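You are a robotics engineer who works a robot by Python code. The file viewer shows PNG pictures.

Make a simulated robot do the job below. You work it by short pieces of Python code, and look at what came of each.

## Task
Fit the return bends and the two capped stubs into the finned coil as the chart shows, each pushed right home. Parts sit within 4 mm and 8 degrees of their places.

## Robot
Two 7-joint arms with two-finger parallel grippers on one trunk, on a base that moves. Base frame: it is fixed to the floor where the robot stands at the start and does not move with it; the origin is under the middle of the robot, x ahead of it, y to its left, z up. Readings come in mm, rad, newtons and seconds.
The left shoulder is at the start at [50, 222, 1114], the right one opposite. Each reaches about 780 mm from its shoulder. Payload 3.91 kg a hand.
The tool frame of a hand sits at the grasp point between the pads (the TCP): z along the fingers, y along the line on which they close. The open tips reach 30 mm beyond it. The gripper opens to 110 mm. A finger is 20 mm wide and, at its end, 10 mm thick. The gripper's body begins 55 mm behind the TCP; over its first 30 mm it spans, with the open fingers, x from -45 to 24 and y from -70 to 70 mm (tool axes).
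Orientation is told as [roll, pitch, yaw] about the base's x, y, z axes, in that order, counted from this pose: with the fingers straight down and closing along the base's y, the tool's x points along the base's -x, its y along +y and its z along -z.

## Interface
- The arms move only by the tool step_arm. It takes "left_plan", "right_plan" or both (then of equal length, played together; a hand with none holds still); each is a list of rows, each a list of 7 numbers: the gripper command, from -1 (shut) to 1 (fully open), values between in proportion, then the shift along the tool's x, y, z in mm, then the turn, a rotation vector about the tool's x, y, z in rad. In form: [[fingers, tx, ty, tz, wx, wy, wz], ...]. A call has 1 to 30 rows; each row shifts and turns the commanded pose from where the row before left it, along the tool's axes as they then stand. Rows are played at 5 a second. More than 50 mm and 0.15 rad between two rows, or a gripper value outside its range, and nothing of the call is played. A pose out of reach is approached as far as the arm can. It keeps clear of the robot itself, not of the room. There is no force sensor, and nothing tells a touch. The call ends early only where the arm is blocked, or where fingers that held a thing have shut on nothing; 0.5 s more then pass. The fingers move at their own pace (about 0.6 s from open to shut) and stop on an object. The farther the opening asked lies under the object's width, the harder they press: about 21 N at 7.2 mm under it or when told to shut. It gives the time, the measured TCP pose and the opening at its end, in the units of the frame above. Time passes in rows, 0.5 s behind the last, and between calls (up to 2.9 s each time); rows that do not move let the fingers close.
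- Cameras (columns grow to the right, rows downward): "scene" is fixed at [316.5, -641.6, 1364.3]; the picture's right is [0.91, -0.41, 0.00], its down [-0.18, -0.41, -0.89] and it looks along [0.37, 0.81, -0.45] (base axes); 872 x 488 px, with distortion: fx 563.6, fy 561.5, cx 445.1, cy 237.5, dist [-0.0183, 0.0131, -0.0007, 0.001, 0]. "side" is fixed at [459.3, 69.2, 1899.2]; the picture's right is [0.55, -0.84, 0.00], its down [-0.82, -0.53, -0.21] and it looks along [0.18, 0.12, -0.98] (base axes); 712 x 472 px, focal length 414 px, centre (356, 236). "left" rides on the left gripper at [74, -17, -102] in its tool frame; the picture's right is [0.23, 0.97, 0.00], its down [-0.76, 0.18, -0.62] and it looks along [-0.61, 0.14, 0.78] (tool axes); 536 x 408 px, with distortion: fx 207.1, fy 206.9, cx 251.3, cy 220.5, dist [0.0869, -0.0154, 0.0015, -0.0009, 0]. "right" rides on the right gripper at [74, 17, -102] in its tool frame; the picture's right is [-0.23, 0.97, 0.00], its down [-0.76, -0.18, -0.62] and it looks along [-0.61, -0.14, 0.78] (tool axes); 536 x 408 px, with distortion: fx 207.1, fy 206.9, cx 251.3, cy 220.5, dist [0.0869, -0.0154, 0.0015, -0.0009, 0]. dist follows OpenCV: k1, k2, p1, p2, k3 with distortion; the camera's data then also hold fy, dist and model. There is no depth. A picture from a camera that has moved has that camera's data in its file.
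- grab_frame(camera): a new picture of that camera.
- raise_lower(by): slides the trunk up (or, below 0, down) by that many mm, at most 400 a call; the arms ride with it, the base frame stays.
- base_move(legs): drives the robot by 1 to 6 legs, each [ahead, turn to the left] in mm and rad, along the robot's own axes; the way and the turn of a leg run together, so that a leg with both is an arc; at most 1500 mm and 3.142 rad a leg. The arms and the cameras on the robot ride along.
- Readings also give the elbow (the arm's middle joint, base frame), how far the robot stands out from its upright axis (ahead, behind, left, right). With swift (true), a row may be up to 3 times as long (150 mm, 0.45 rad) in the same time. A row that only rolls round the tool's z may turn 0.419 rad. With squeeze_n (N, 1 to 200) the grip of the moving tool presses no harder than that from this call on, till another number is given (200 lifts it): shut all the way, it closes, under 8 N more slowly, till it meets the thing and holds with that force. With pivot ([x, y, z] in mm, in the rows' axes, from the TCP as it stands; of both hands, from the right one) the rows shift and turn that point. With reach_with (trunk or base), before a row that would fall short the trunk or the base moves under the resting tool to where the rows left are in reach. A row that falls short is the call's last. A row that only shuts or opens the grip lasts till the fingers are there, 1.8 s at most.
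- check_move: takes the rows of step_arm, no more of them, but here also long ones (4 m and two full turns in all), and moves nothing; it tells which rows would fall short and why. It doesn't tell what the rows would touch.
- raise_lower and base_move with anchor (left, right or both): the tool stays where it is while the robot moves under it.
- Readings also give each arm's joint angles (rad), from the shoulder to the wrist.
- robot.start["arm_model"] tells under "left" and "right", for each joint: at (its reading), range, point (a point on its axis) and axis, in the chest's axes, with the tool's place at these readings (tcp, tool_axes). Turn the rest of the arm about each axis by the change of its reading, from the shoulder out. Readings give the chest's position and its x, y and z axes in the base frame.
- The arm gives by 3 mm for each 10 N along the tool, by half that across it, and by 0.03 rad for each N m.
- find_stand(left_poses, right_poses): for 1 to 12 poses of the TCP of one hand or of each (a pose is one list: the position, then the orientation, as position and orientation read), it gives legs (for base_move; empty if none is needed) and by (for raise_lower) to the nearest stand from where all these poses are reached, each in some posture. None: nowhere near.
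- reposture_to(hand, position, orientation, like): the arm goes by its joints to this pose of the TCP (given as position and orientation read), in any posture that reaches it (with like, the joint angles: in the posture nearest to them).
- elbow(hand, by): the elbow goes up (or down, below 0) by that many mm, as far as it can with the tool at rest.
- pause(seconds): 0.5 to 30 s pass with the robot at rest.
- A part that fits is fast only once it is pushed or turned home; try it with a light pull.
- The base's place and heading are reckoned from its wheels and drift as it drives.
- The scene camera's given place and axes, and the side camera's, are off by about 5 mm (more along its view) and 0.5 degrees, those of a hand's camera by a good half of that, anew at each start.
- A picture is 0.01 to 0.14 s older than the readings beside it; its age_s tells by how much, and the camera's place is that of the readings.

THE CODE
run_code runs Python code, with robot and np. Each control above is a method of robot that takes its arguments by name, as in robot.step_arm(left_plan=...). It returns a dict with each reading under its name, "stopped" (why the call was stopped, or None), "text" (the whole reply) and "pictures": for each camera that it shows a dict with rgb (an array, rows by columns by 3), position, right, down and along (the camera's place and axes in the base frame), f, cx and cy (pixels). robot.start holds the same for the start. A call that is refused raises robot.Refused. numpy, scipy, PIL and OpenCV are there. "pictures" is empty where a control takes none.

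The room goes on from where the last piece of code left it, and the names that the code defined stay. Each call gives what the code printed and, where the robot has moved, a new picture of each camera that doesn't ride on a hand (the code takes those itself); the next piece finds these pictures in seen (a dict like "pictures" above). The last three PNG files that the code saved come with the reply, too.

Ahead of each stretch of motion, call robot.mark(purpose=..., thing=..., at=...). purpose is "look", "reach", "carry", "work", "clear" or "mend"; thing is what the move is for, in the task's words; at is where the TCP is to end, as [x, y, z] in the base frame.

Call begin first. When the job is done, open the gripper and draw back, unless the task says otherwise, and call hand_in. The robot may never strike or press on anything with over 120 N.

Request:
begin()

```text
The code runs in /workdir/runs/start0.
clock: 0.0
left_position: [376.5, 144.8, 1117.6]
left_orientation: [0.0, -0.001, 0.003]
left_finger_gap: 110.0
left_joint angles: [1.916, 0.677, -1.333, 1.834, -1.171, 1.922, -1.878]
left_elbow: [279.5, 393.7, 1200.6]
right_position: [301.5, -159.3, 1141.4]
right_orientation: [-0.001, 0.0, -0.002]
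right_finger_gap: 110.1
right_joint angles: [1.913, 0.756, -1.136, 2.049, -0.991, 2.011, -1.658]
right_elbow: [265.4, -415.9, 1200.2]
trunk travel left (down, up): [-356.0, 126.0]
robot x, y, heading: [-3.9, 3.1, -0.002]
stands out: [422.0, 293.0, 459.0, 481.0]
chest position: [0.5, 0.0, 1113.8]
chest axes: [[1.0, 0.0, 0.0], [0.0, 1.0, 0.0], [0.0, 0.0, 1.0]]
at 0 s; pictures: scene, side
```

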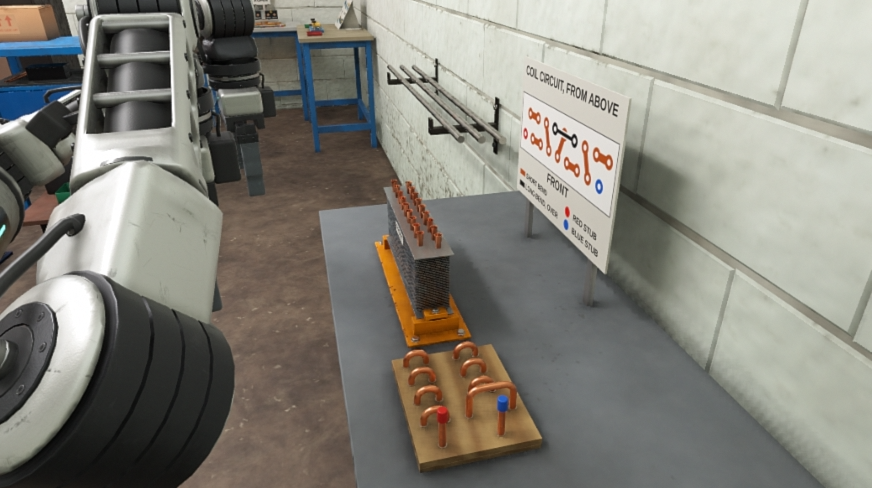

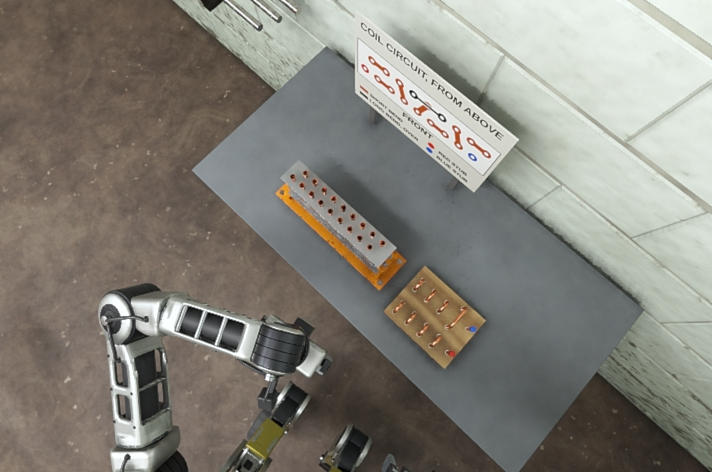

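```python
from PIL import Image
import cv2
print(robot.start.keys())
print(robot.start['arm_model'])
P0={}
for c in ['scene','side','left','right']:
    r=robot.grab_frame(camera=c)
    p=r['pictures'][c]; P0[c]=p
    print(c,{k:v for k,v in p.items() if k!='rgb'})
def crop(rgb,box,s,name):
    im=Image.fromarray(rgb).crop(box); im=im.resize((im.width*s,im.height*s),Image.BICUBIC); im.save(name)
crop(P0['scene']['rgb'],(500,50,650,280),5,'a.png')
crop(P0['side']['rgb'],(340,10,530,200),6,'b.png')
Image.fromarray(np.hstack([P0['left']['rgb'],P0['right']['rgb']])).save('c.png')
```

```text
dict_keys(['stopped', 'text', 'clock', 'left_position', 'left_orientation', 'left_finger_gap', 'left_joint angles', 'left_elbow', 'right_position', 'right_orientation', 'right_finger_gap', 'right_joint angles', 'right_elbow', 'trunk travel left (down, up)', 'robot x, y, heading', 'stands out', 'chest position', 'chest axes', 'pictures', 'arm_model'])
{'left': {'at': [1.91602, 0.67719, -1.33273, 1.83417, -1.17024, 1.92213, -1.8785], 'range': [[-1.15192, 2.96706], [-0.40143, 2.56563], [-2.56563, 2.56563], [0.03491, 2.51327], [-2.86234, 2.86234], [-2.00713, 2.00713], [-3.00197, 3.00197]], 'point': [[50.0, 157.8, 0.0], [50.0, 222.2, 0.0], [115.5, 278.2, 23.6], [278.1, 393.6, 87.1], [321.1, 319.3, 126.1], [377.0, 144.2, 193.6], [377.0, 144.1, 138.6]], 'axis': [[0.0, -1.0, 0.0], [-0.3385, 0.0, 0.941], [-0.7333, -0.6266, -0.2638], [0.468, -0.1838, -0.8644], [-0.2853, 0.8944, -0.3446], [0.9527, 0.3039, 0.0001], [-0.0002, 0.0004, 1.0]], 'slides': [False, False, False, False, False, False, False], 'tcp': [377.0, 144.1, 3.6], 'tool_axes': [[-1.0, -0.0011, -0.0002], [-0.0011, 1.0, -0.0004], [0.0002, -0.0004, -1.0]]}, 'right': {'at': [1.91288, 0.75608, -1.13551, 2.04954, -0.99117, 2.00992, -1.65789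], 'range': [[-1.15192, 2.96706], [-0.40143, 2.56563], [-2.56563, 2.56563], [0.03491, 2.51327], [-2.86234, 2.86234], [-2.00713, 2.00713], [-3.00197, 3.00197]], 'point': [[50.0, -157.8, 0.0], [50.0, -222.2, 0.0], [111.2, -283.5, 21.8], [262.9, -413.2, 84.7], [286.4, -336.2, 133.8], [301.8, -159.7, 217.1], [301.8, -159.6, 162.1]], 'axis': [[0.0, -1.0, 0.0], [0.3354, 0.0, -0.9421], [0.6854, -0.6861, 0.244], [-0.5766, -0.3068, 0.7572], [0.0789, 0.9016, 0.4253], [-0.9962, 0.0871, 0.0001], [-0.0001, 0.0002, -1.0]], 'slides': [False, False, False, False, False, False, False], 'tcp': [301.8, -159.6, 27.1], 'tool_axes': [[-1.0, 0.0002, 0.0001], [0.0002, 1.0, 0.0002], [-0.0001, 0.0002, -1.0]]}}
scene {'position': array([ 316.5, -641.6, 1364.3]), 'right': array([ 0.9118, -0.4106,  0.    ]), 'down': array([-0.185 , -0.4107, -0.8928]), 'along': array([ 0.3666,  0.8141, -0.4505]), 'f': 563.6, 'cx': 445.1, 'cy': 237.5, 'fy': 561.5, 'dist': array([-0.0183,  0.0131, -0.0007,  0.001 ,  0.    ]), 'model': 'radial', 'age_s': 0.081}
side {'position': array([ 459.3,   69.2, 1899.2]), 'right': array([ 0.5456, -0.838 ,  0.    ]), 'down': array([-0.8187, -0.5331, -0.2134]), 'along': array([ 0.1788,  0.1164, -0.977 ]), 'f': 413.7, 'cx': 356.0, 'cy': 236.0, 'age_s': 0.062}
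left {'position': array([ 304.5,  128.1, 1221.4]), 'right': array([-2.280e-01,  9.737e-01, -5.000e-04]), 'down': array([0.761 , 0.1784, 0.6238]), 'along': array([ 0.6074,  0.1419, -0.7816]), 'f': 207.1, 'cx': 251.3, 'cy': 220.5, 'fy': 206.9, 'dist': array([ 0.0869, -0.0154,  0.0015, -0.0009,  0.    ]), 'model': 'radial', 'age_s': 0.044}
right {'position': array([ 228.4, -142. , 1243.4]), 'right': array([ 0.2283,  0.9736, -0.    ]), 'down': array([ 0.7621, -0.1786,  0.6223]), 'along': array([ 0.6059, -0.1421, -0.7827]), 'f': 207.1, 'cx': 251.3, 'cy': 220.5, 'fy': 206.9, 'dist': array([ 0.0869, -0.0154,  0.0015, -0.0009,  0.    ]), 'model': 'radial', 'age_s': 0.031}
at 0 s; pictures: a.png, b.png, c.png
```

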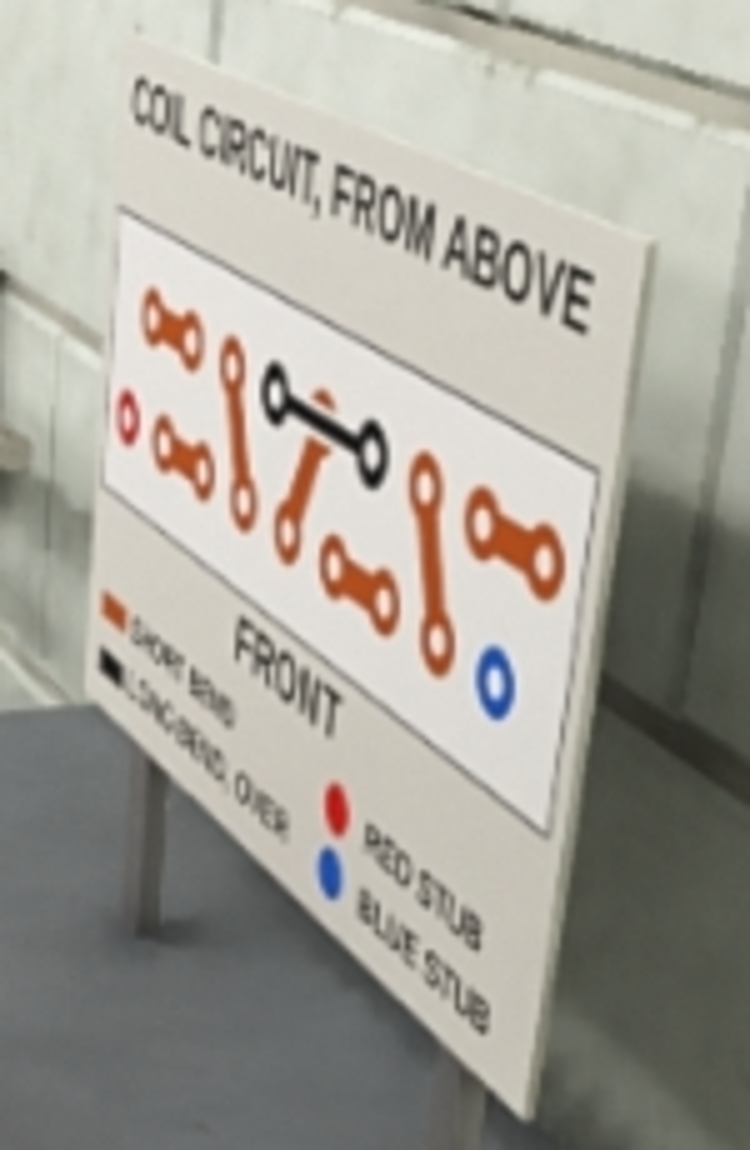

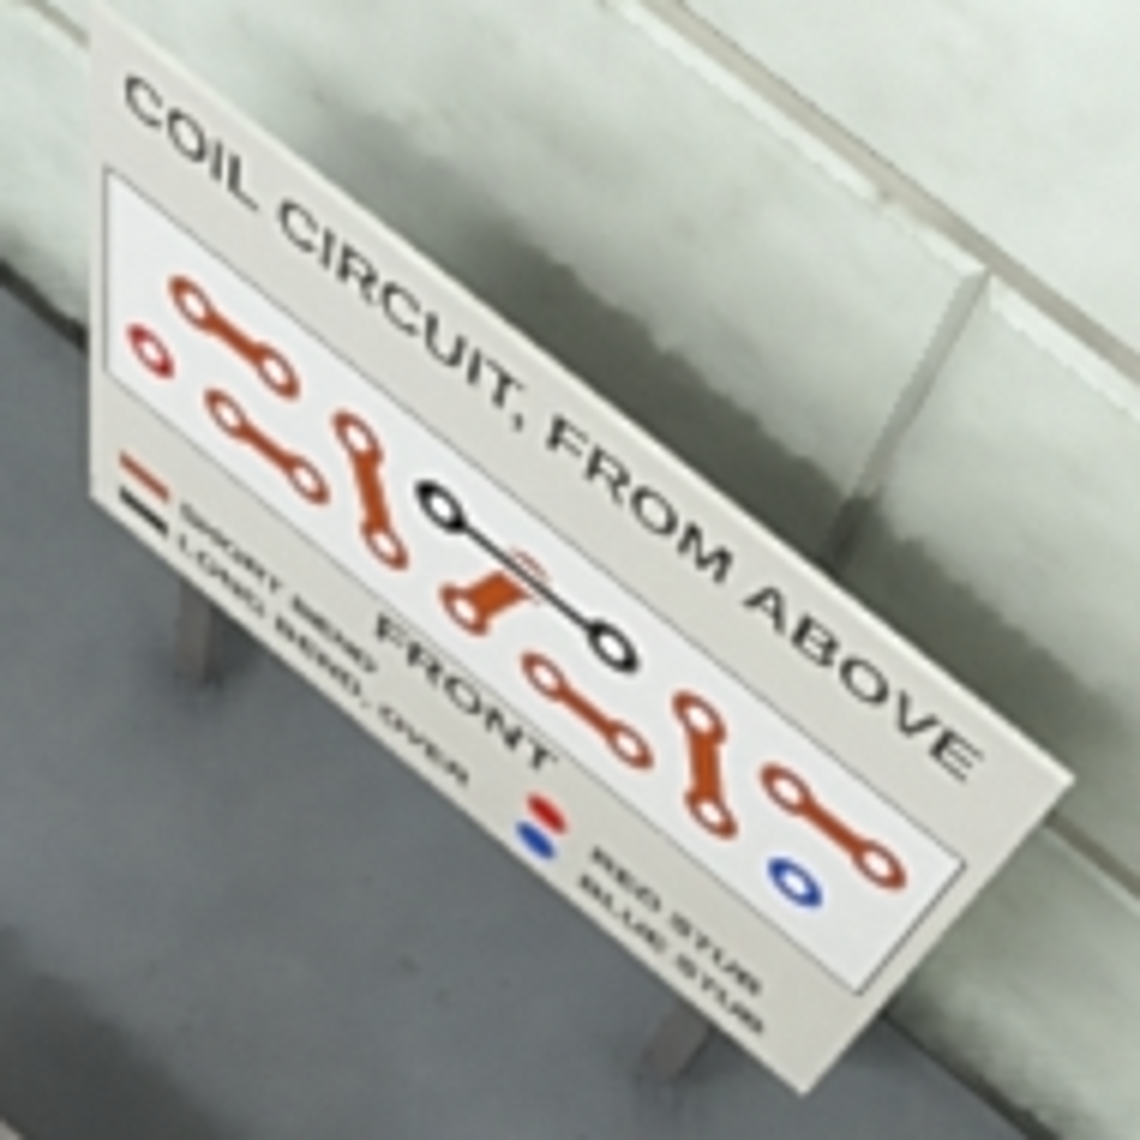

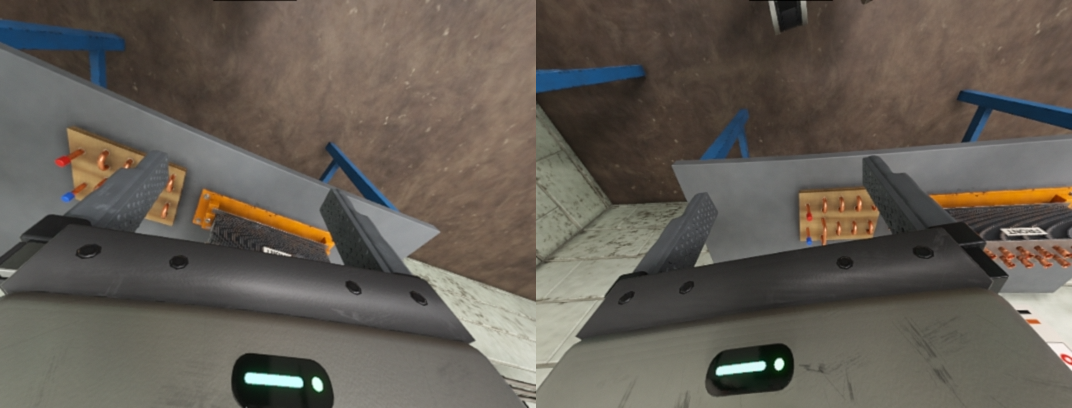

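```python
def avg(c,n=8):
    ps=[robot.grab_frame(camera=c)['pictures'][c] for i in range(n)]
    p=dict(ps[-1]); p['rgb']=np.clip(np.mean([q['rgb'].astype(float) for q in ps],0)+.5,0,255).astype(np.uint8)
    print(np.abs(ps[0]['rgb'].astype(float)-ps[1]['rgb']).mean())
    return p
for c in ['scene','side']: P0[c]=avg(c)
crop(P0['scene']['rgb'],(360,165,490,355),6,'a.png')
crop(P0['scene']['rgb'],(380,330,560,480),7,'b.png')
crop(P0['side']['rgb'],(265,150,500,375),5,'c.png')
```

```text
0.8076700130345416
0.8127360661461309
at 0 s; pictures: a.png, b.png, c.png
```

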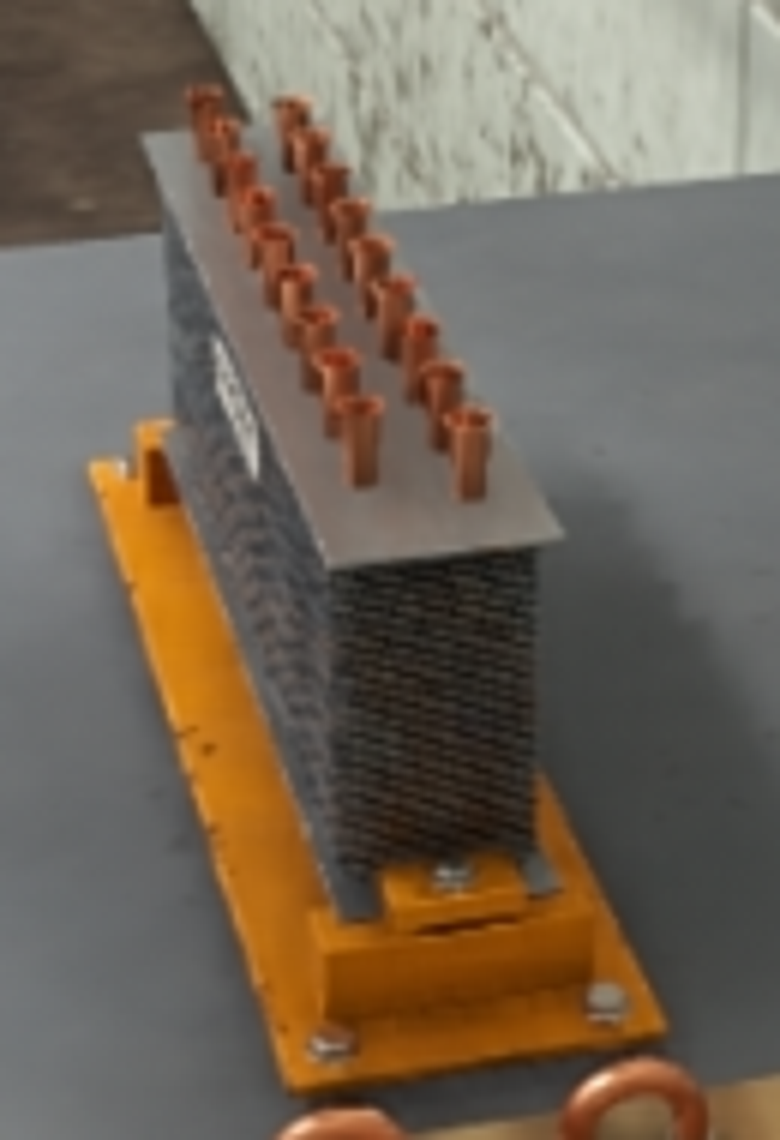

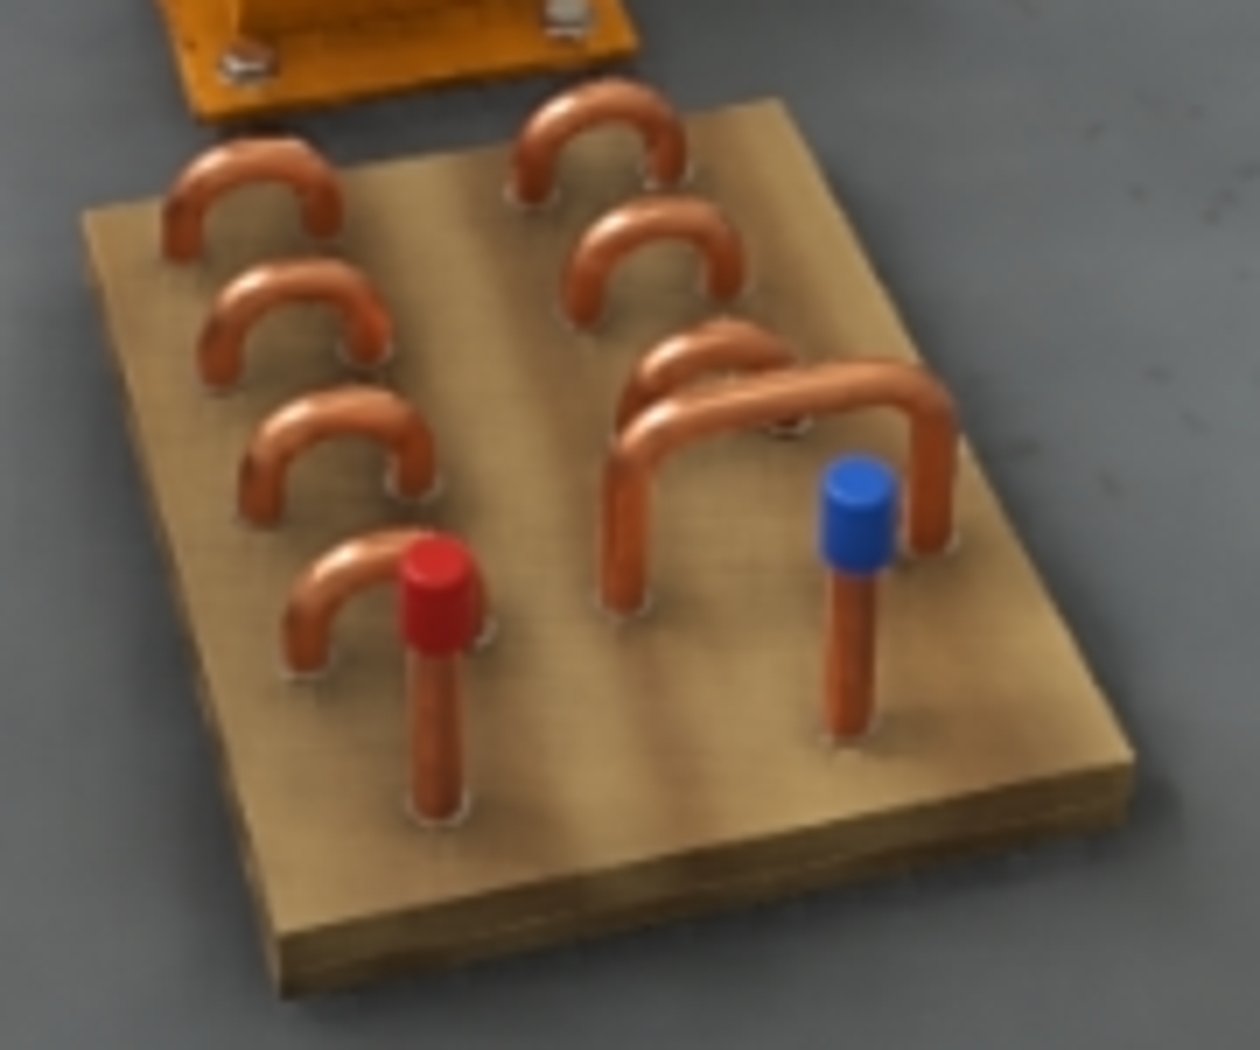

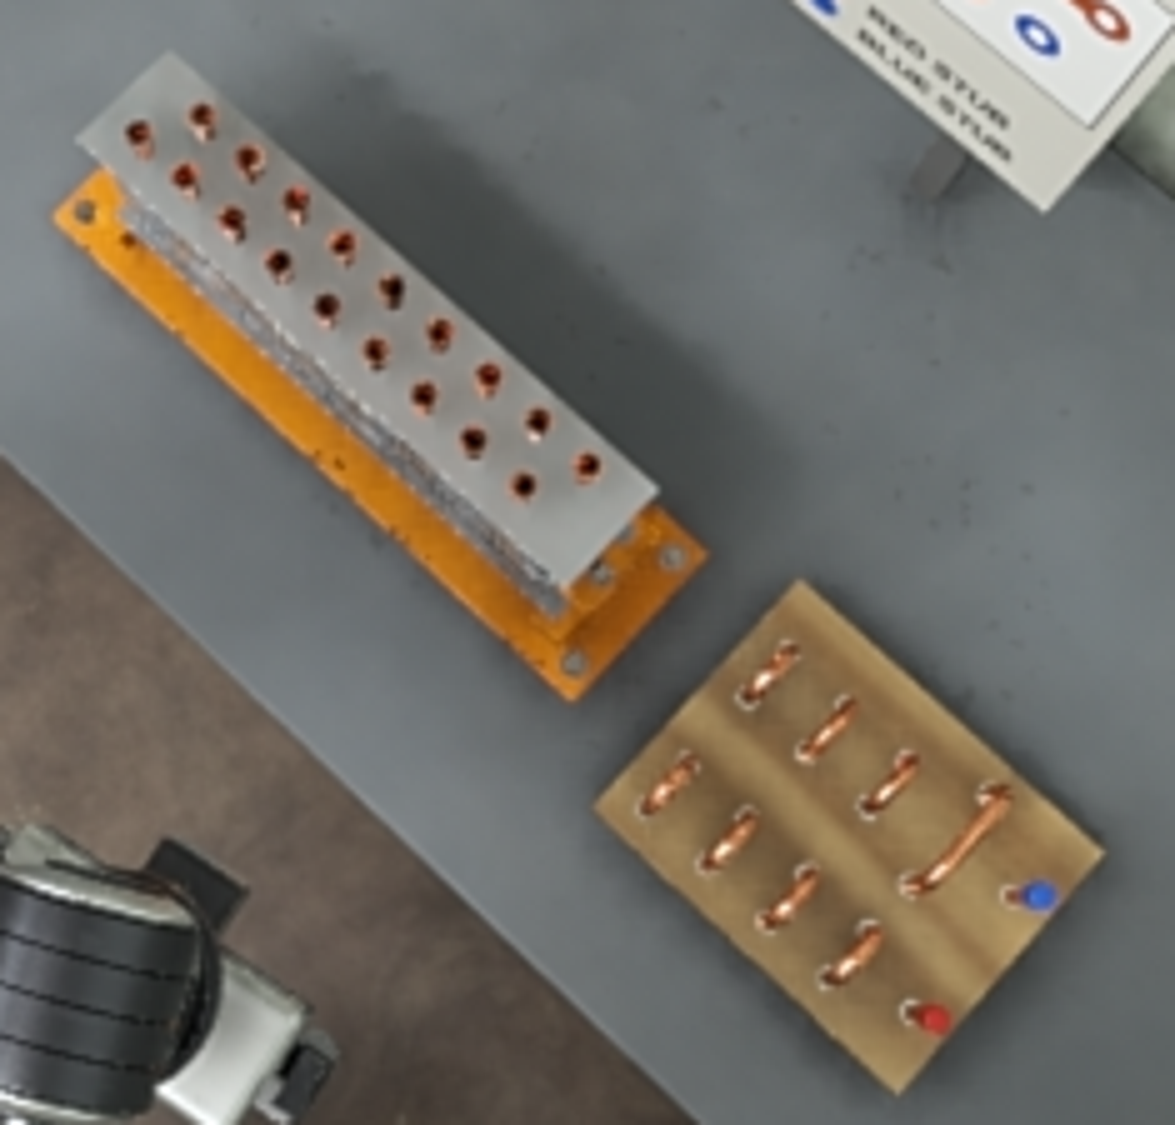

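```python
from scipy.spatial.transform import Rotation as Rot
from scipy.optimize import least_squares
np.set_printoptions(precision=2,suppress=True,linewidth=160)
def KD(p):
    return np.array([[p['f'],0,p['cx']],[0,p.get('fy',p['f']),p['cy']],[0,0,1.]]), np.array(p.get('dist',np.zeros(5)),float)
def RC(p):
    R=np.array([p['right'],p['down'],p['along']],float).T
    U,_,V=np.linalg.svd(R); return U@V
def ray(p,uv):
    K,D=KD(p)
    x=cv2.undistortPointsIter(np.array(uv,float).reshape(-1,1,2),K,D,None,None,(3,50,1e-9)).reshape(2)
    d=RC(p)@np.array([x[0],x[1],1]); return np.array(p['position'],float),d/np.linalg.norm(d)
def proj(p,X):
    X=np.array(X,float); sh=X.shape[:-1]
    K,D=KD(p); Xc=(X.reshape(-1,3)-p['position'])@RC(p)
    x=Xc[:,0]/Xc[:,2]; y=Xc[:,1]/Xc[:,2]; r2=x*x+y*y
    k=1+D[0]*r2+D[1]*r2*r2+D[4]*r2**3
    xd=x*k+2*D[2]*x*y+D[3]*(r2+2*x*x); yd=y*k+D[2]*(r2+2*y*y)+2*D[3]*x*y
    return np.stack([K[0,0]*xd+K[0,2],K[1,1]*yd+K[1,2]],-1).reshape(sh+(2,))
def tri(obs):
    A=np.zeros((3,3));b=np.zeros(3);rs=[ray(p,uv) for p,uv in obs]
    for o,d in rs:
        M=np.eye(3)-np.outer(d,d);A+=M;b+=M@o
    X=np.linalg.solve(A,b)
    return X,[np.linalg.norm(np.cross(X-o,d)) for o,d in rs]
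def atz(p,uv,z):
    o,d=ray(p,uv); return o+d*(z-o[2])/d[2]
sa=lambda u,v:(360+u/6,165+v/6); sb=lambda u,v:(380+u/7,330+v/7); sd=lambda u,v:(265+u/5,150+v/5)
pts={'F0':(sa(204,95),sd(138,133)),'F8':(sa(361,405),sd(524,485)),'B0':(sa(291,105),sd(202,116)),'B8':(sa(469,417),sd(588,465)),
'F7':(sa(338,357),sd(473,439)),'B7':(sa(443,371),sd(538,420)),
'pl1':(sa(141,134),sd(78,138)),'pl2':(sa(329,568),sd(565,587)),'pl3':(sa(565,537),sd(659,491)),
'base1':(sa(289,1090),sd(573,701)),'base2':(sa(668,1032),sd(708,553)),
't1':(sb(82,213),sd(594,806)),'t2':(sb(779,98),sd(800,579)),'t3':(sb(1133,755),sd(1105,853)),'t4':(sb(279,935),sd(899,1095)),
'red':(sb(437,558),sd(935,1019)),'blue':(sb(859,480),sd(1040,894)),'redb':(sb(437,808),sd(913,1013)),'blueb':(sb(849,730),sd(1013,895)),
'a1':(sb(255,152),sd(668,785)),'a2':(sb(297,275),sd(728,841)),'a3':(sb(340,402),sd(790,898)),'a4':(sb(387,545),sd(853,956)),
'b1':(sb(603,95),sd(770,674)),'b2':(sb(657,212),sd(829,728)),'b3':(sb(712,337),sd(891,782)),'L':(sb(783,385),sd(963,840))}
T0={}
for k,(a,b) in pts.items():
    X,e=tri([(P0['scene'],a),(P0['side'],b)]);T0[k]=X;print(k,X,np.array(e))
print(np.linalg.norm(T0['F0']-T0['F8'])/8,np.linalg.norm(T0['B0']-T0['B8'])/8,np.linalg.norm(T0['F8']-T0['B8']))
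# rectify chart
src=np.float32([[500+120/5,50+207/5],[500+598/5,50+470/5],[500+548/5,50+836/5],[500+104/5,50+484/5]])-.5
H=cv2.getPerspectiveTransform(src,np.float32([[50,150],[1050,150],[1050,450],[50,450]]))
Image.fromarray(cv2.warpPerspective(P0['scene']['rgb'],H,(1100,700),flags=cv2.INTER_CUBIC)).save('a.png')
```

```text
F0 [670.46 393.43 946.58] [3.06 3.06]
F8 [626.31 141.67 949.62] [2.41 2.41]
B0 [694.5  372.37 946.59] [3.23 3.23]
B8 [650.45 121.77 950.06] [2.56 2.56]
F7 [631.92 173.55 949.45] [2.26 2.26]
B7 [656.04 153.03 949.33] [2.53 2.53]
pl1 [657.24 425.03 922.87] [3.13 3.13]
pl2 [599.96 100.68 924.48] [2.4 2.4]
pl3 [663.49  87.76 926.24] [2.19 2.19]
base1 [571.36  68.4  781.66] [2.19 2.19]
base2 [679.4   49.89 781.1 ] [2.4 2.4]
t1 [529.56  29.76 795.35] [2.25 2.25]
t2 [691.18   1.46 796.51] [2.51 2.51]
t3 [ 653.84 -205.28  800.48] [2.45 2.45]
t4 [ 492.45 -177.5   799.23] [1.33 1.33]
red [ 530.61 -160.84  858.85] [1.23 1.23]
blue [ 609.37 -173.99  858.44] [1.83 1.83]
redb [ 530.4  -162.81  799.52] [2.01 2.01]
blueb [ 609.57 -176.4   798.4 ] [2.31 2.31]
a1 [559.52   4.01 820.94] [0.31 0.31]
a2 [552.52 -36.74 820.19] [0.09 0.09]
a3 [545.21 -77.78 821.68] [0.23 0.23]
a4 [ 537.84 -119.02  822.45] [0.43 0.43]
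b1 [636.81 -10.36 822.14] [0.19 0.19]
b2 [629.85 -50.47 821.28] [0.1 0.1]
b3 [622.77 -91.01 821.55] [0.89 0.89]
L [ 614.88 -132.5   844.95] [0.13 0.13]
31.952935396212954 31.80868838232094 31.29202608070995
at 0 s; pictures: a.png
```

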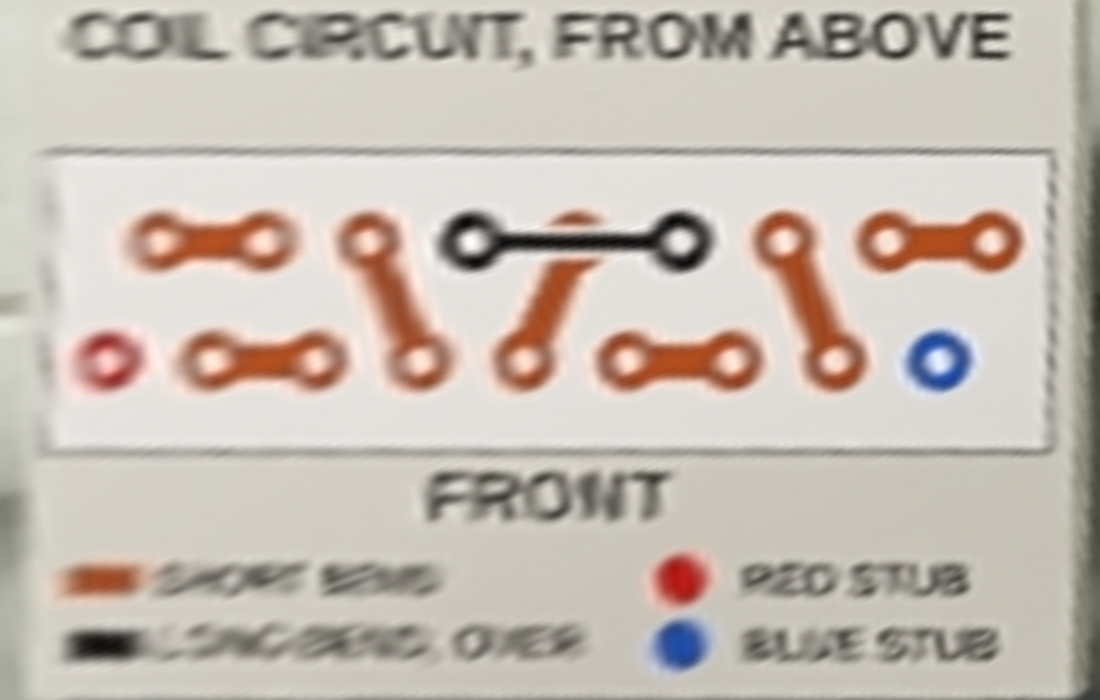

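```python
for uv in [(192,171),(328,46),(642,310),(505,471),(400,368)]: print(uv,atz(P0['side'],uv,775))
for uv in [(308,395),(292,383),(370,440),(352,425)]: print('wheel',atz(P0['side'],uv,100))
print('chart',[tri([(P0['scene'],a),(P0['side'],b)])[0] for a,b in [((631,98),(519,139)),((606,273),(474,192)),((517,190),(355,93))]])
AM=robot.start['arm_model']['left']
def fk(q,AM=AM):
    T=np.eye(4);pts=[]
    for i in range(7):
        a=np.array(AM['axis'][i]);a/=np.linalg.norm(a);p=np.array(AM['point'][i])
        pts.append(T[:3,:3]@p+T[:3,3])
        R=Rot.from_rotvec(a*(q[i]-AM['at'][i])).as_matrix();M=np.eye(4);M[:3,:3]=R;M[:3,3]=p-R@p;T=T@M
    return T[:3,:3]@AM['tcp']+T[:3,3],T[:3,:3]@np.array(AM['tool_axes']).T,pts
R0=np.diag([-1.,1,-1])
def Rtool(rpy): return Rot.from_euler('xyz',rpy).as_matrix()@R0
rng=np.array(AM['range'])
def ik(p,R,q0):
    def f(q):
        a,b,_=fk(q); return np.r_[a-p,200*Rot.from_matrix(b@R.T).as_rotvec(),1.0*(q-q0)]
    s=least_squares(f,np.clip(q0,rng[:,0]+.06,rng[:,1]-.06),bounds=(rng[:,0]+.05,rng[:,1]-.05));return s.x,np.linalg.norm(s.fun[:6])
d=np.radians
poses=[([531,-161,870],-10),([609,-174,870],-10),([560,4,840],-10),([637,-10,840],-10),([615,-132,860],-10),([538,-119,840],-10),([670,393,1060],20),([692,357,1040],80),([692,357,985],80),([653,137,985],80),([660,255,985],-40),([660,255,1040],-40),([600,0,1050],20)]
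for L,th,up in [(120,-.35,0),(150,-.4,0),(150,-.4,50),(180,-.4,50)]:
    b=np.array([L/th*np.sin(th),L/th*(1-np.cos(th)),1113.8+up]);Rb=Rot.from_euler('z',th).as_matrix()
    print('stand',b,th,'shoulder',b+Rb@[50,222,0])
    for p,y in poses:
        q,e=ik(Rb.T@(p-b),Rb.T@Rtool([0,0,d(y)]),np.array(AM['at']));print('  ',p,y,q,round(e,1))
print(robot.find_stand(left_poses=[list(map(float,p))+[0,0,d(y)] for p,y in poses[:12]])['text'])
```

```text
(192, 171) [567.91 703.58 775.  ]
(328, 46) [1121.69  603.77  775.  ]
(642, 310) [ 912.89 -549.06  775.  ]
(505, 471) [ 367.44 -430.59  775.  ]
(400, 368) [433.07 -84.42 775.  ]
wheel [120.93  84.09 100.  ]
wheel [123.47 166.   100.  ]
wheel [ 116.08 -221.43  100.  ]
wheel [ 123.57 -130.1   100.  ]
chart [array([ 910.77,    2.57, 1177.43]), array([907.58,  -0.2 , 879.56]), array([982.33, 416.2 , 866.7 ])]
stand [ 117.56  -20.79 1113.8 ] -0.35 shoulder [ 240.66  170.61 1113.8 ]
   [531, -161, 870] -10 [ 1.49  0.27 -1.65  1.56 -1.65  1.48 -1.66] 0.0
   [609, -174, 870] -10 [ 1.5   0.18 -1.65  1.19 -1.6   1.46 -1.95] 0.0
   [560, 4, 840] -10 [ 1.42  0.81 -1.66  1.91 -1.74  1.41 -1.84] 0.0
   [637, -10, 840] -10 [ 1.44  0.69 -1.66  1.56 -1.67  1.4  -2.08] 0.0
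   [615, -132, 860] -10 [ 1.48  0.32 -1.65  1.33 -1.63  1.45 -1.95] 0.0
   [538, -119, 840] -10 [ 1.43  0.4  -1.67  1.67 -1.72  1.43 -1.68] 0.0
   [670, 393, 1060] 20 [ 1.98  1.39 -1.59  1.22 -1.64  1.96 -2.62] 0.0
   [692, 357, 1040] 80 [ 1.83  1.32 -1.5   1.23 -1.62  1.89 -1.49] 0.0
   [692, 357, 985] 80 [ 1.72  1.37 -1.55  1.29 -1.59  1.74 -1.47] 0.0
   [653, 137, 985] 80 [ 1.7   1.09 -1.54  1.69 -1.49  1.71 -0.79] 0.0
   [660, 255, 985] -40 [ 1.78  1.34 -1.62  1.74 -1.57  1.72 -2.95] 37.4
   [660, 255, 1040] -40 [ 1.59  1.29 -1.21  1.68 -1.57  1.95 -2.95] 38.7
   [600, 0, 1050] 20 [ 1.81  0.74 -1.48  1.7  -1.36  1.8  -1.45] 0.0
stand [ 146.03  -29.6  1113.8 ] -0.4 shoulder [ 278.54  155.4  1113.8 ]
   [531, -161, 870] -10 [ 1.48  0.36 -1.64  1.74 -1.67  1.49 -1.53] 0.0
   [609, -174, 870] -10 [ 1.5   0.31 -1.64  1.42 -1.63  1.47 -1.8 ] 0.0
   [560, 4, 840] -10 [ 1.4   0.92 -1.67  2.08 -1.78  1.42 -1.73] 0.0
   [637, -10, 840] -10 [ 1.43  0.83 -1.66  1.76 -1.7   1.4  -1.97] 0.0
   [615, -132, 860] -10 [ 1.47  0.45 -1.64  1.55 -1.66  1.45 -1.81] 0.0
   [538, -119, 840] -10 [ 1.41  0.49 -1.66  1.84 -1.75  1.45 -1.55] 0.0
   [670, 393, 1060] 20 [ 0.36  1.69 -0.04  1.38 -1.51  1.9  -2.6 ] 0.1
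   [692, 357, 1040] 80 [ 1.82  1.5  -1.45  1.4  -1.62  1.94 -1.46] 0.0
   [692, 357, 985] 80 [ 1.72  1.56 -1.52  1.46 -1.59  1.77 -1.45] 0.0
   [653, 137, 985] 80 [ 1.71  1.26 -1.53  1.87 -1.48  1.72 -0.73] 0.0
   [660, 255, 985] -40 [ 1.53  1.5  -1.32  1.87 -1.57  1.78 -2.95] 33.0
   [660, 255, 1040] -40 [ 1.56  1.46 -1.17  1.81 -1.51  1.96 -2.95] 32.7
   [600, 0, 1050] 20 [ 1.82  0.87 -1.46  1.88 -1.32  1.81 -1.34] 0.0
stand [ 146.03  -29.6  1163.8 ] -0.4 shoulder [ 278.54  155.4  1163.8 ]
   [531, -161, 870] -10 [ 1.38  0.34 -1.69  1.69 -1.77  1.42 -1.54] 0.0
   [609, -174, 870] -10 [ 1.41  0.3  -1.69  1.37 -1.69  1.38 -1.82] 0.0
   [560, 4, 840] -10 [ 1.3   0.89 -1.73  2.02 -1.89  1.32 -1.74] 0.0
   [637, -10, 840] -10 [ 1.34  0.8  -1.7   1.7  -1.77  1.3  -1.98] 0.0
   [615, -132, 860] -10 [ 1.39  0.43 -1.69  1.49 -1.72  1.37 -1.83] 0.0
   [538, -119, 840] -10 [ 1.32  0.47 -1.71  1.78 -1.85  1.37 -1.57] 0.0
   [670, 393, 1060] 20 [ 1.77  1.63 -1.47  1.44 -1.62  1.87 -2.59] 0.0
   [692, 357, 1040] 80 [ 1.73  1.55 -1.52  1.45 -1.59  1.79 -1.45] 0.0
   [692, 357, 985] 80 [ 1.64  1.58 -1.61  1.48 -1.57  1.61 -1.45] 0.0
   [653, 137, 985] 80 [ 1.61  1.28 -1.58  1.89 -1.55  1.59 -0.73] 0.0
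   [660, 255, 985] -40 [ 2.5   1.49 -2.52  1.9  -1.59  1.55 -2.95] 31.8
   [660, 255, 1040] -40 [ 1.41  1.5  -1.18  1.87 -1.57  1.81 -2.95] 33.0
   [600, 0, 1050] 20 [ 1.72  0.89 -1.5   1.94 -1.41  1.71 -1.34] 0.0
stand [ 175.24  -35.52 1163.8 ] -0.4 shoulder [ 307.74  149.48 1163.8 ]
   [531, -161, 870] -10 [ 1.37  0.35 -1.69  1.8  -1.8   1.43 -1.44] 0.0
   [609, -174, 870] -10 [ 1.4   0.33 -1.69  1.51 -1.72  1.39 -1.71] 0.0
   [560, 4, 840] -10 [ 1.28  0.92 -1.74  2.12 -1.94  1.33 -1.65] 0.0
   [637, -10, 840] -10 [ 1.33  0.84 -1.71  1.83 -1.81  1.31 -1.89] 0.0
   [615, -132, 860] -10 [ 1.38  0.46 -1.69  1.62 -1.76  1.38 -1.73] 0.0
   [538, -119, 840] -10 [ 1.3   0.48 -1.71  1.88 -1.89  1.39 -1.47] 0.0
   [670, 393, 1060] 20 [ 1.77  1.73 -1.45  1.56 -1.61  1.89 -2.57] 0.0
   [692, 357, 1040] 80 [ 1.74  1.65 -1.51  1.57 -1.58  1.8  -1.43] 0.0
   [692, 357, 985] 80 [ 1.66  1.68 -1.61  1.6  -1.58  1.62 -1.42] 0.0
   [653, 137, 985] 80 [ 1.62  1.35 -1.59  2.02 -1.55  1.6  -0.68] 0.0
   [660, 255, 985] -40 [ 0.48  1.66 -0.5   2.   -1.57  1.54 -2.95] 27.7
   [660, 255, 1040] -40 [ 2.76  1.6  -2.52  1.97 -1.54  1.83 -2.95] 28.2
   [600, 0, 1050] 20 [ 1.73  0.93 -1.49  2.05 -1.39  1.71 -1.25] 0.0
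legs: [[0.0, -0.321], [237.2, 0.0], [0.0, 0.321]]
by: 0.0
at 0 s; pictures: scene, side
```

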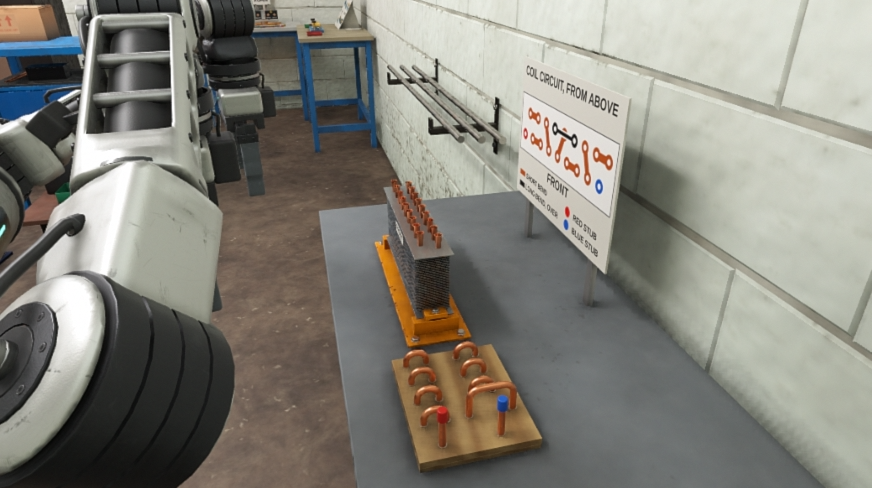

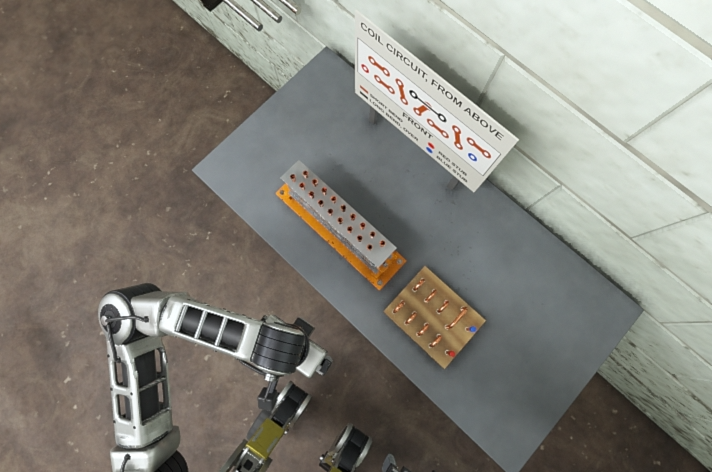

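```python
robot.mark(purpose='reach',thing='return bends in the tray',at=[535,-30,1178])
r=robot.base_move(legs=[[135,-0.38]]);print(r['text'])
r=robot.raise_lower(by=60);print(r['text'])
VIEWS=[]
def shot(tag,n=4,cam='left'):
    rs=[robot.grab_frame(camera=cam) for i in range(n)]
    p=dict(rs[-1]['pictures'][cam]); p['rgb']=np.clip(np.mean([q['pictures'][cam]['rgb'].astype(float) for q in rs],0)+.5,0,255).astype(np.uint8)
    p['tag']=tag
    for k in ['left_position','left_orientation','left_finger_gap','left_joint angles','chest position']: p[k]=rs[-1].get(k)
    if cam=='left': VIEWS.append(p)
    return p
p=shot('stand');print({k:v for k,v in p.items() if k!='rgb'})
crop(p['rgb'],(0,0,536,408),2,'a.png')
```

```text
clock: 2.0
left_position: [533.3, -33.3, 1117.9]
left_orientation: [0.0, -0.001, -0.382]
left_finger_gap: 110.0
left_joint angles: [1.915, 0.677, -1.332, 1.834, -1.171, 1.922, -1.878]
left_elbow: [533.8, 236.0, 1200.1]
right_position: [350.2, -286.6, 1142.1]
right_orientation: [-0.001, 0.0, -0.385]
right_finger_gap: 110.1
right_joint angles: [1.913, 0.756, -1.134, 2.049, -0.991, 2.011, -1.658]
right_elbow: [219.5, -505.7, 1200.9]
trunk travel left (down, up): [-356.0, 126.0]
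robot x, y, heading: [129.6, -24.6, -0.385]
stands out: [422.0, 293.0, 459.0, 481.0]
chest position: [130.5, -25.5, 1115.2]
chest axes: [[0.9273, -0.3744, 0.0001], [0.3744, 0.9273, -0.0001], [0.0, 0.0001, 1.0]]
clock: 3.3
left_position: [533.4, -34.9, 1176.7]
left_orientation: [0.0, 0.001, -0.382]
left_finger_gap: 110.0
left_joint angles: [1.915, 0.677, -1.332, 1.834, -1.171, 1.922, -1.878]
left_elbow: [537.0, 232.9, 1259.6]
right_position: [351.0, -288.8, 1201.6]
right_orientation: [-0.001, 0.001, -0.385]
right_finger_gap: 110.1
right_joint angles: [1.909, 0.757, -1.134, 2.051, -0.993, 2.011, -1.658]
right_elbow: [219.7, -505.0, 1260.0]
trunk travel left (down, up): [-416.0, 66.0]
robot x, y, heading: [129.9, -24.6, -0.385]
stands out: [422.0, 293.0, 459.0, 482.0]
chest position: [129.4, -27.4, 1173.5]
chest axes: [[0.9272, -0.3747, -0.0002], [0.3747, 0.9272, 0.0], [0.0002, -0.0001, 1.0]]
{'position': array([ 459.8,  -21.8, 1279.3]), 'right': array([ 0.15,  0.99, -0.  ]), 'down': array([ 0.77, -0.12,  0.62]), 'along': array([ 0.62, -0.1 , -0.78]), 'f': 207.1, 'cx': 251.3, 'cy': 220.5, 'fy': 206.9, 'dist': array([ 0.09, -0.02,  0.  , -0.  ,  0.  ]), 'model': 'radial', 'age_s': 0.045, 'tag': 'stand', 'left_position': None, 'left_orientation': None, 'left_finger_gap': None, 'left_joint angles': None, 'chest position': None}
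at 3 s; pictures: scene, side, a.png
```

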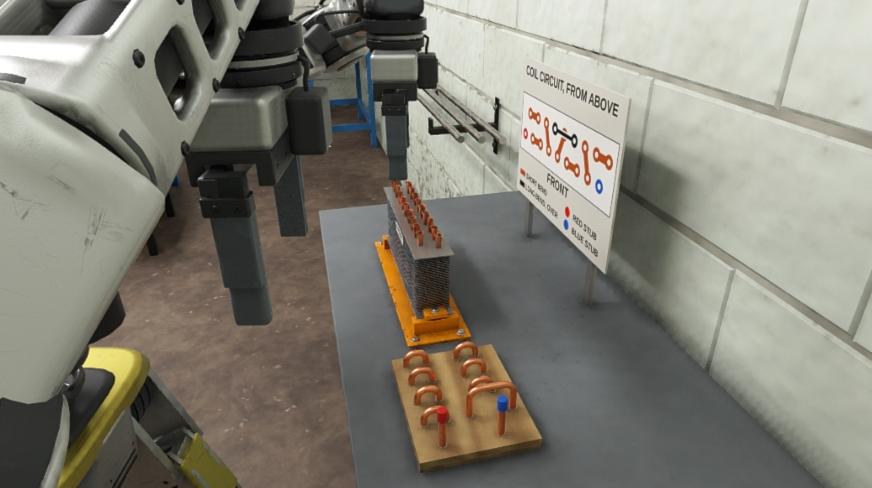

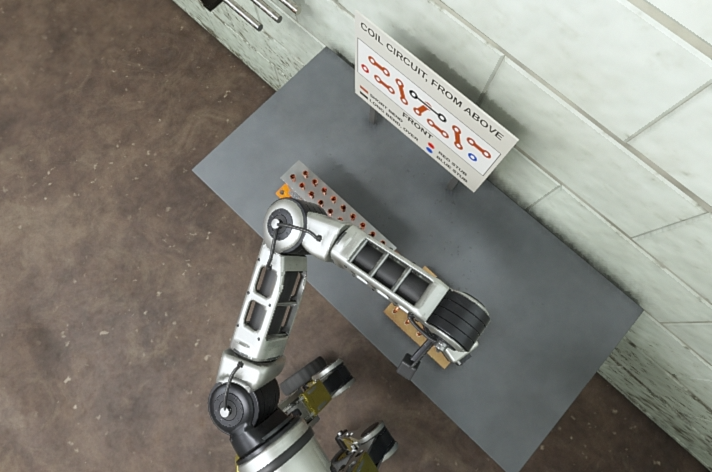

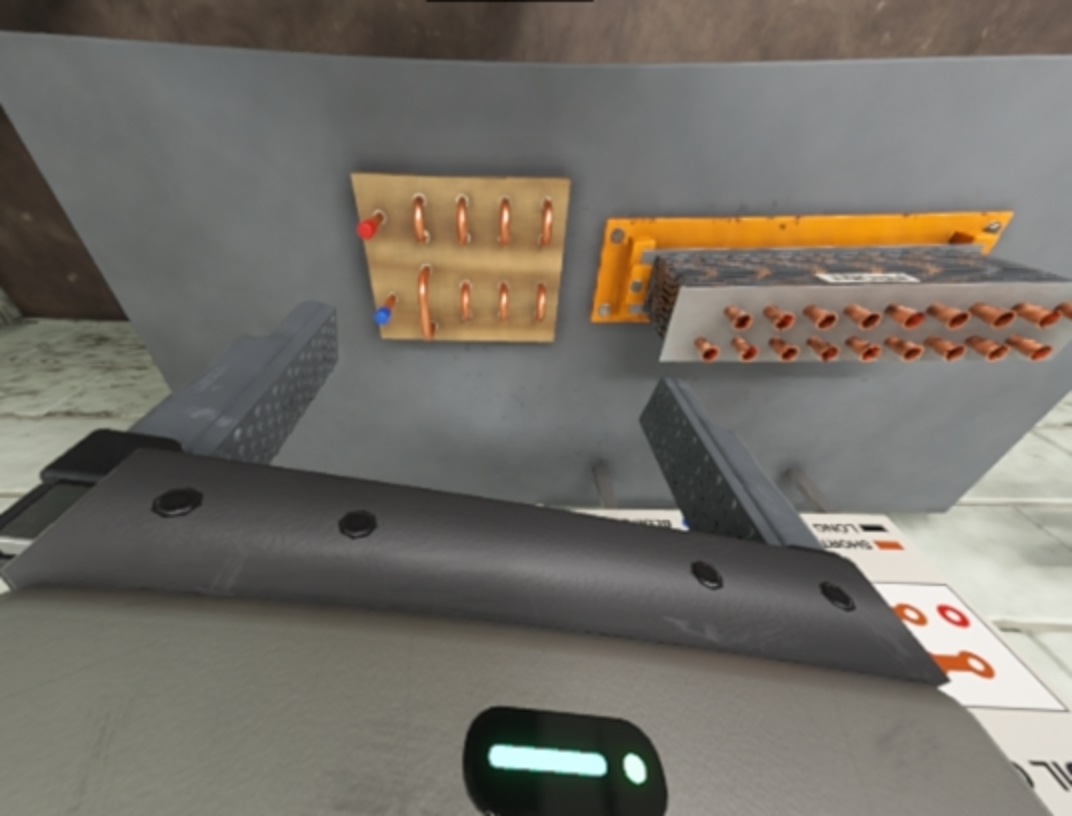

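```python
from PIL import ImageDraw
print(robot.grab_frame(camera='left')['text'])
for uv in [(333,360),(322,376),(299,318),(314,328),(326,353)]: print(uv,atz(P0['side'],uv,1190)-[376.5,144.8,0],atz(P0['side'],uv,1240)-[376.5,144.8,0])
def show(p,box,s,name,pts=None,lines=None,px=None):
    im=Image.fromarray(p['rgb']).crop(box); im=im.resize((im.width*s,im.height*s),Image.BICUBIC); dr=ImageDraw.Draw(im)
    f=lambda uv:((np.array(uv)+.5-box[:2])*s)
    if pts is not None:
        for u,v in f(proj(p,np.array(pts)).reshape(-1,2)): dr.ellipse([u-1.5,v-1.5,u+1.5,v+1.5],fill=(0,255,0))
    if px is not None:
        for u,v in f(np.array(px).reshape(-1,2)): dr.ellipse([u-1.5,v-1.5,u+1.5,v+1.5],fill=(0,255,255))
    for L in (lines or []):
        dr.line([tuple(q) for q in f(proj(p,np.array(L)))],fill=(0,255,0),width=1)
    if name: im.save(name)
    return im
show(VIEWS[0],(165,75,345,190),7,'a.png',pts=list(T0.values()))
show(VIEWS[0],(320,95,536,200),6,'b.png',pts=list(T0.values()))
crop(seen['scene']['rgb'],(170,0,450,340),4,'c.png')
```

```text
taken
(333, 360) [  16.77  -73.4  1190.  ] [  21.42  -73.56 1240.  ]
(322, 376) [ -13.92  -72.29 1190.  ] [  -7.1   -72.53 1240.  ]
(299, 318) [  42.     12.22 1190.  ] [  44.87    6.03 1240.  ]
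(314, 328) [  42.2   -18.18 1190.  ] [  45.06  -22.23 1240.  ]
(326, 353) [  19.7   -57.53 1190.  ] [  24.15  -58.81 1240.  ]
at 3 s; pictures: a.png, b.png, c.png
```

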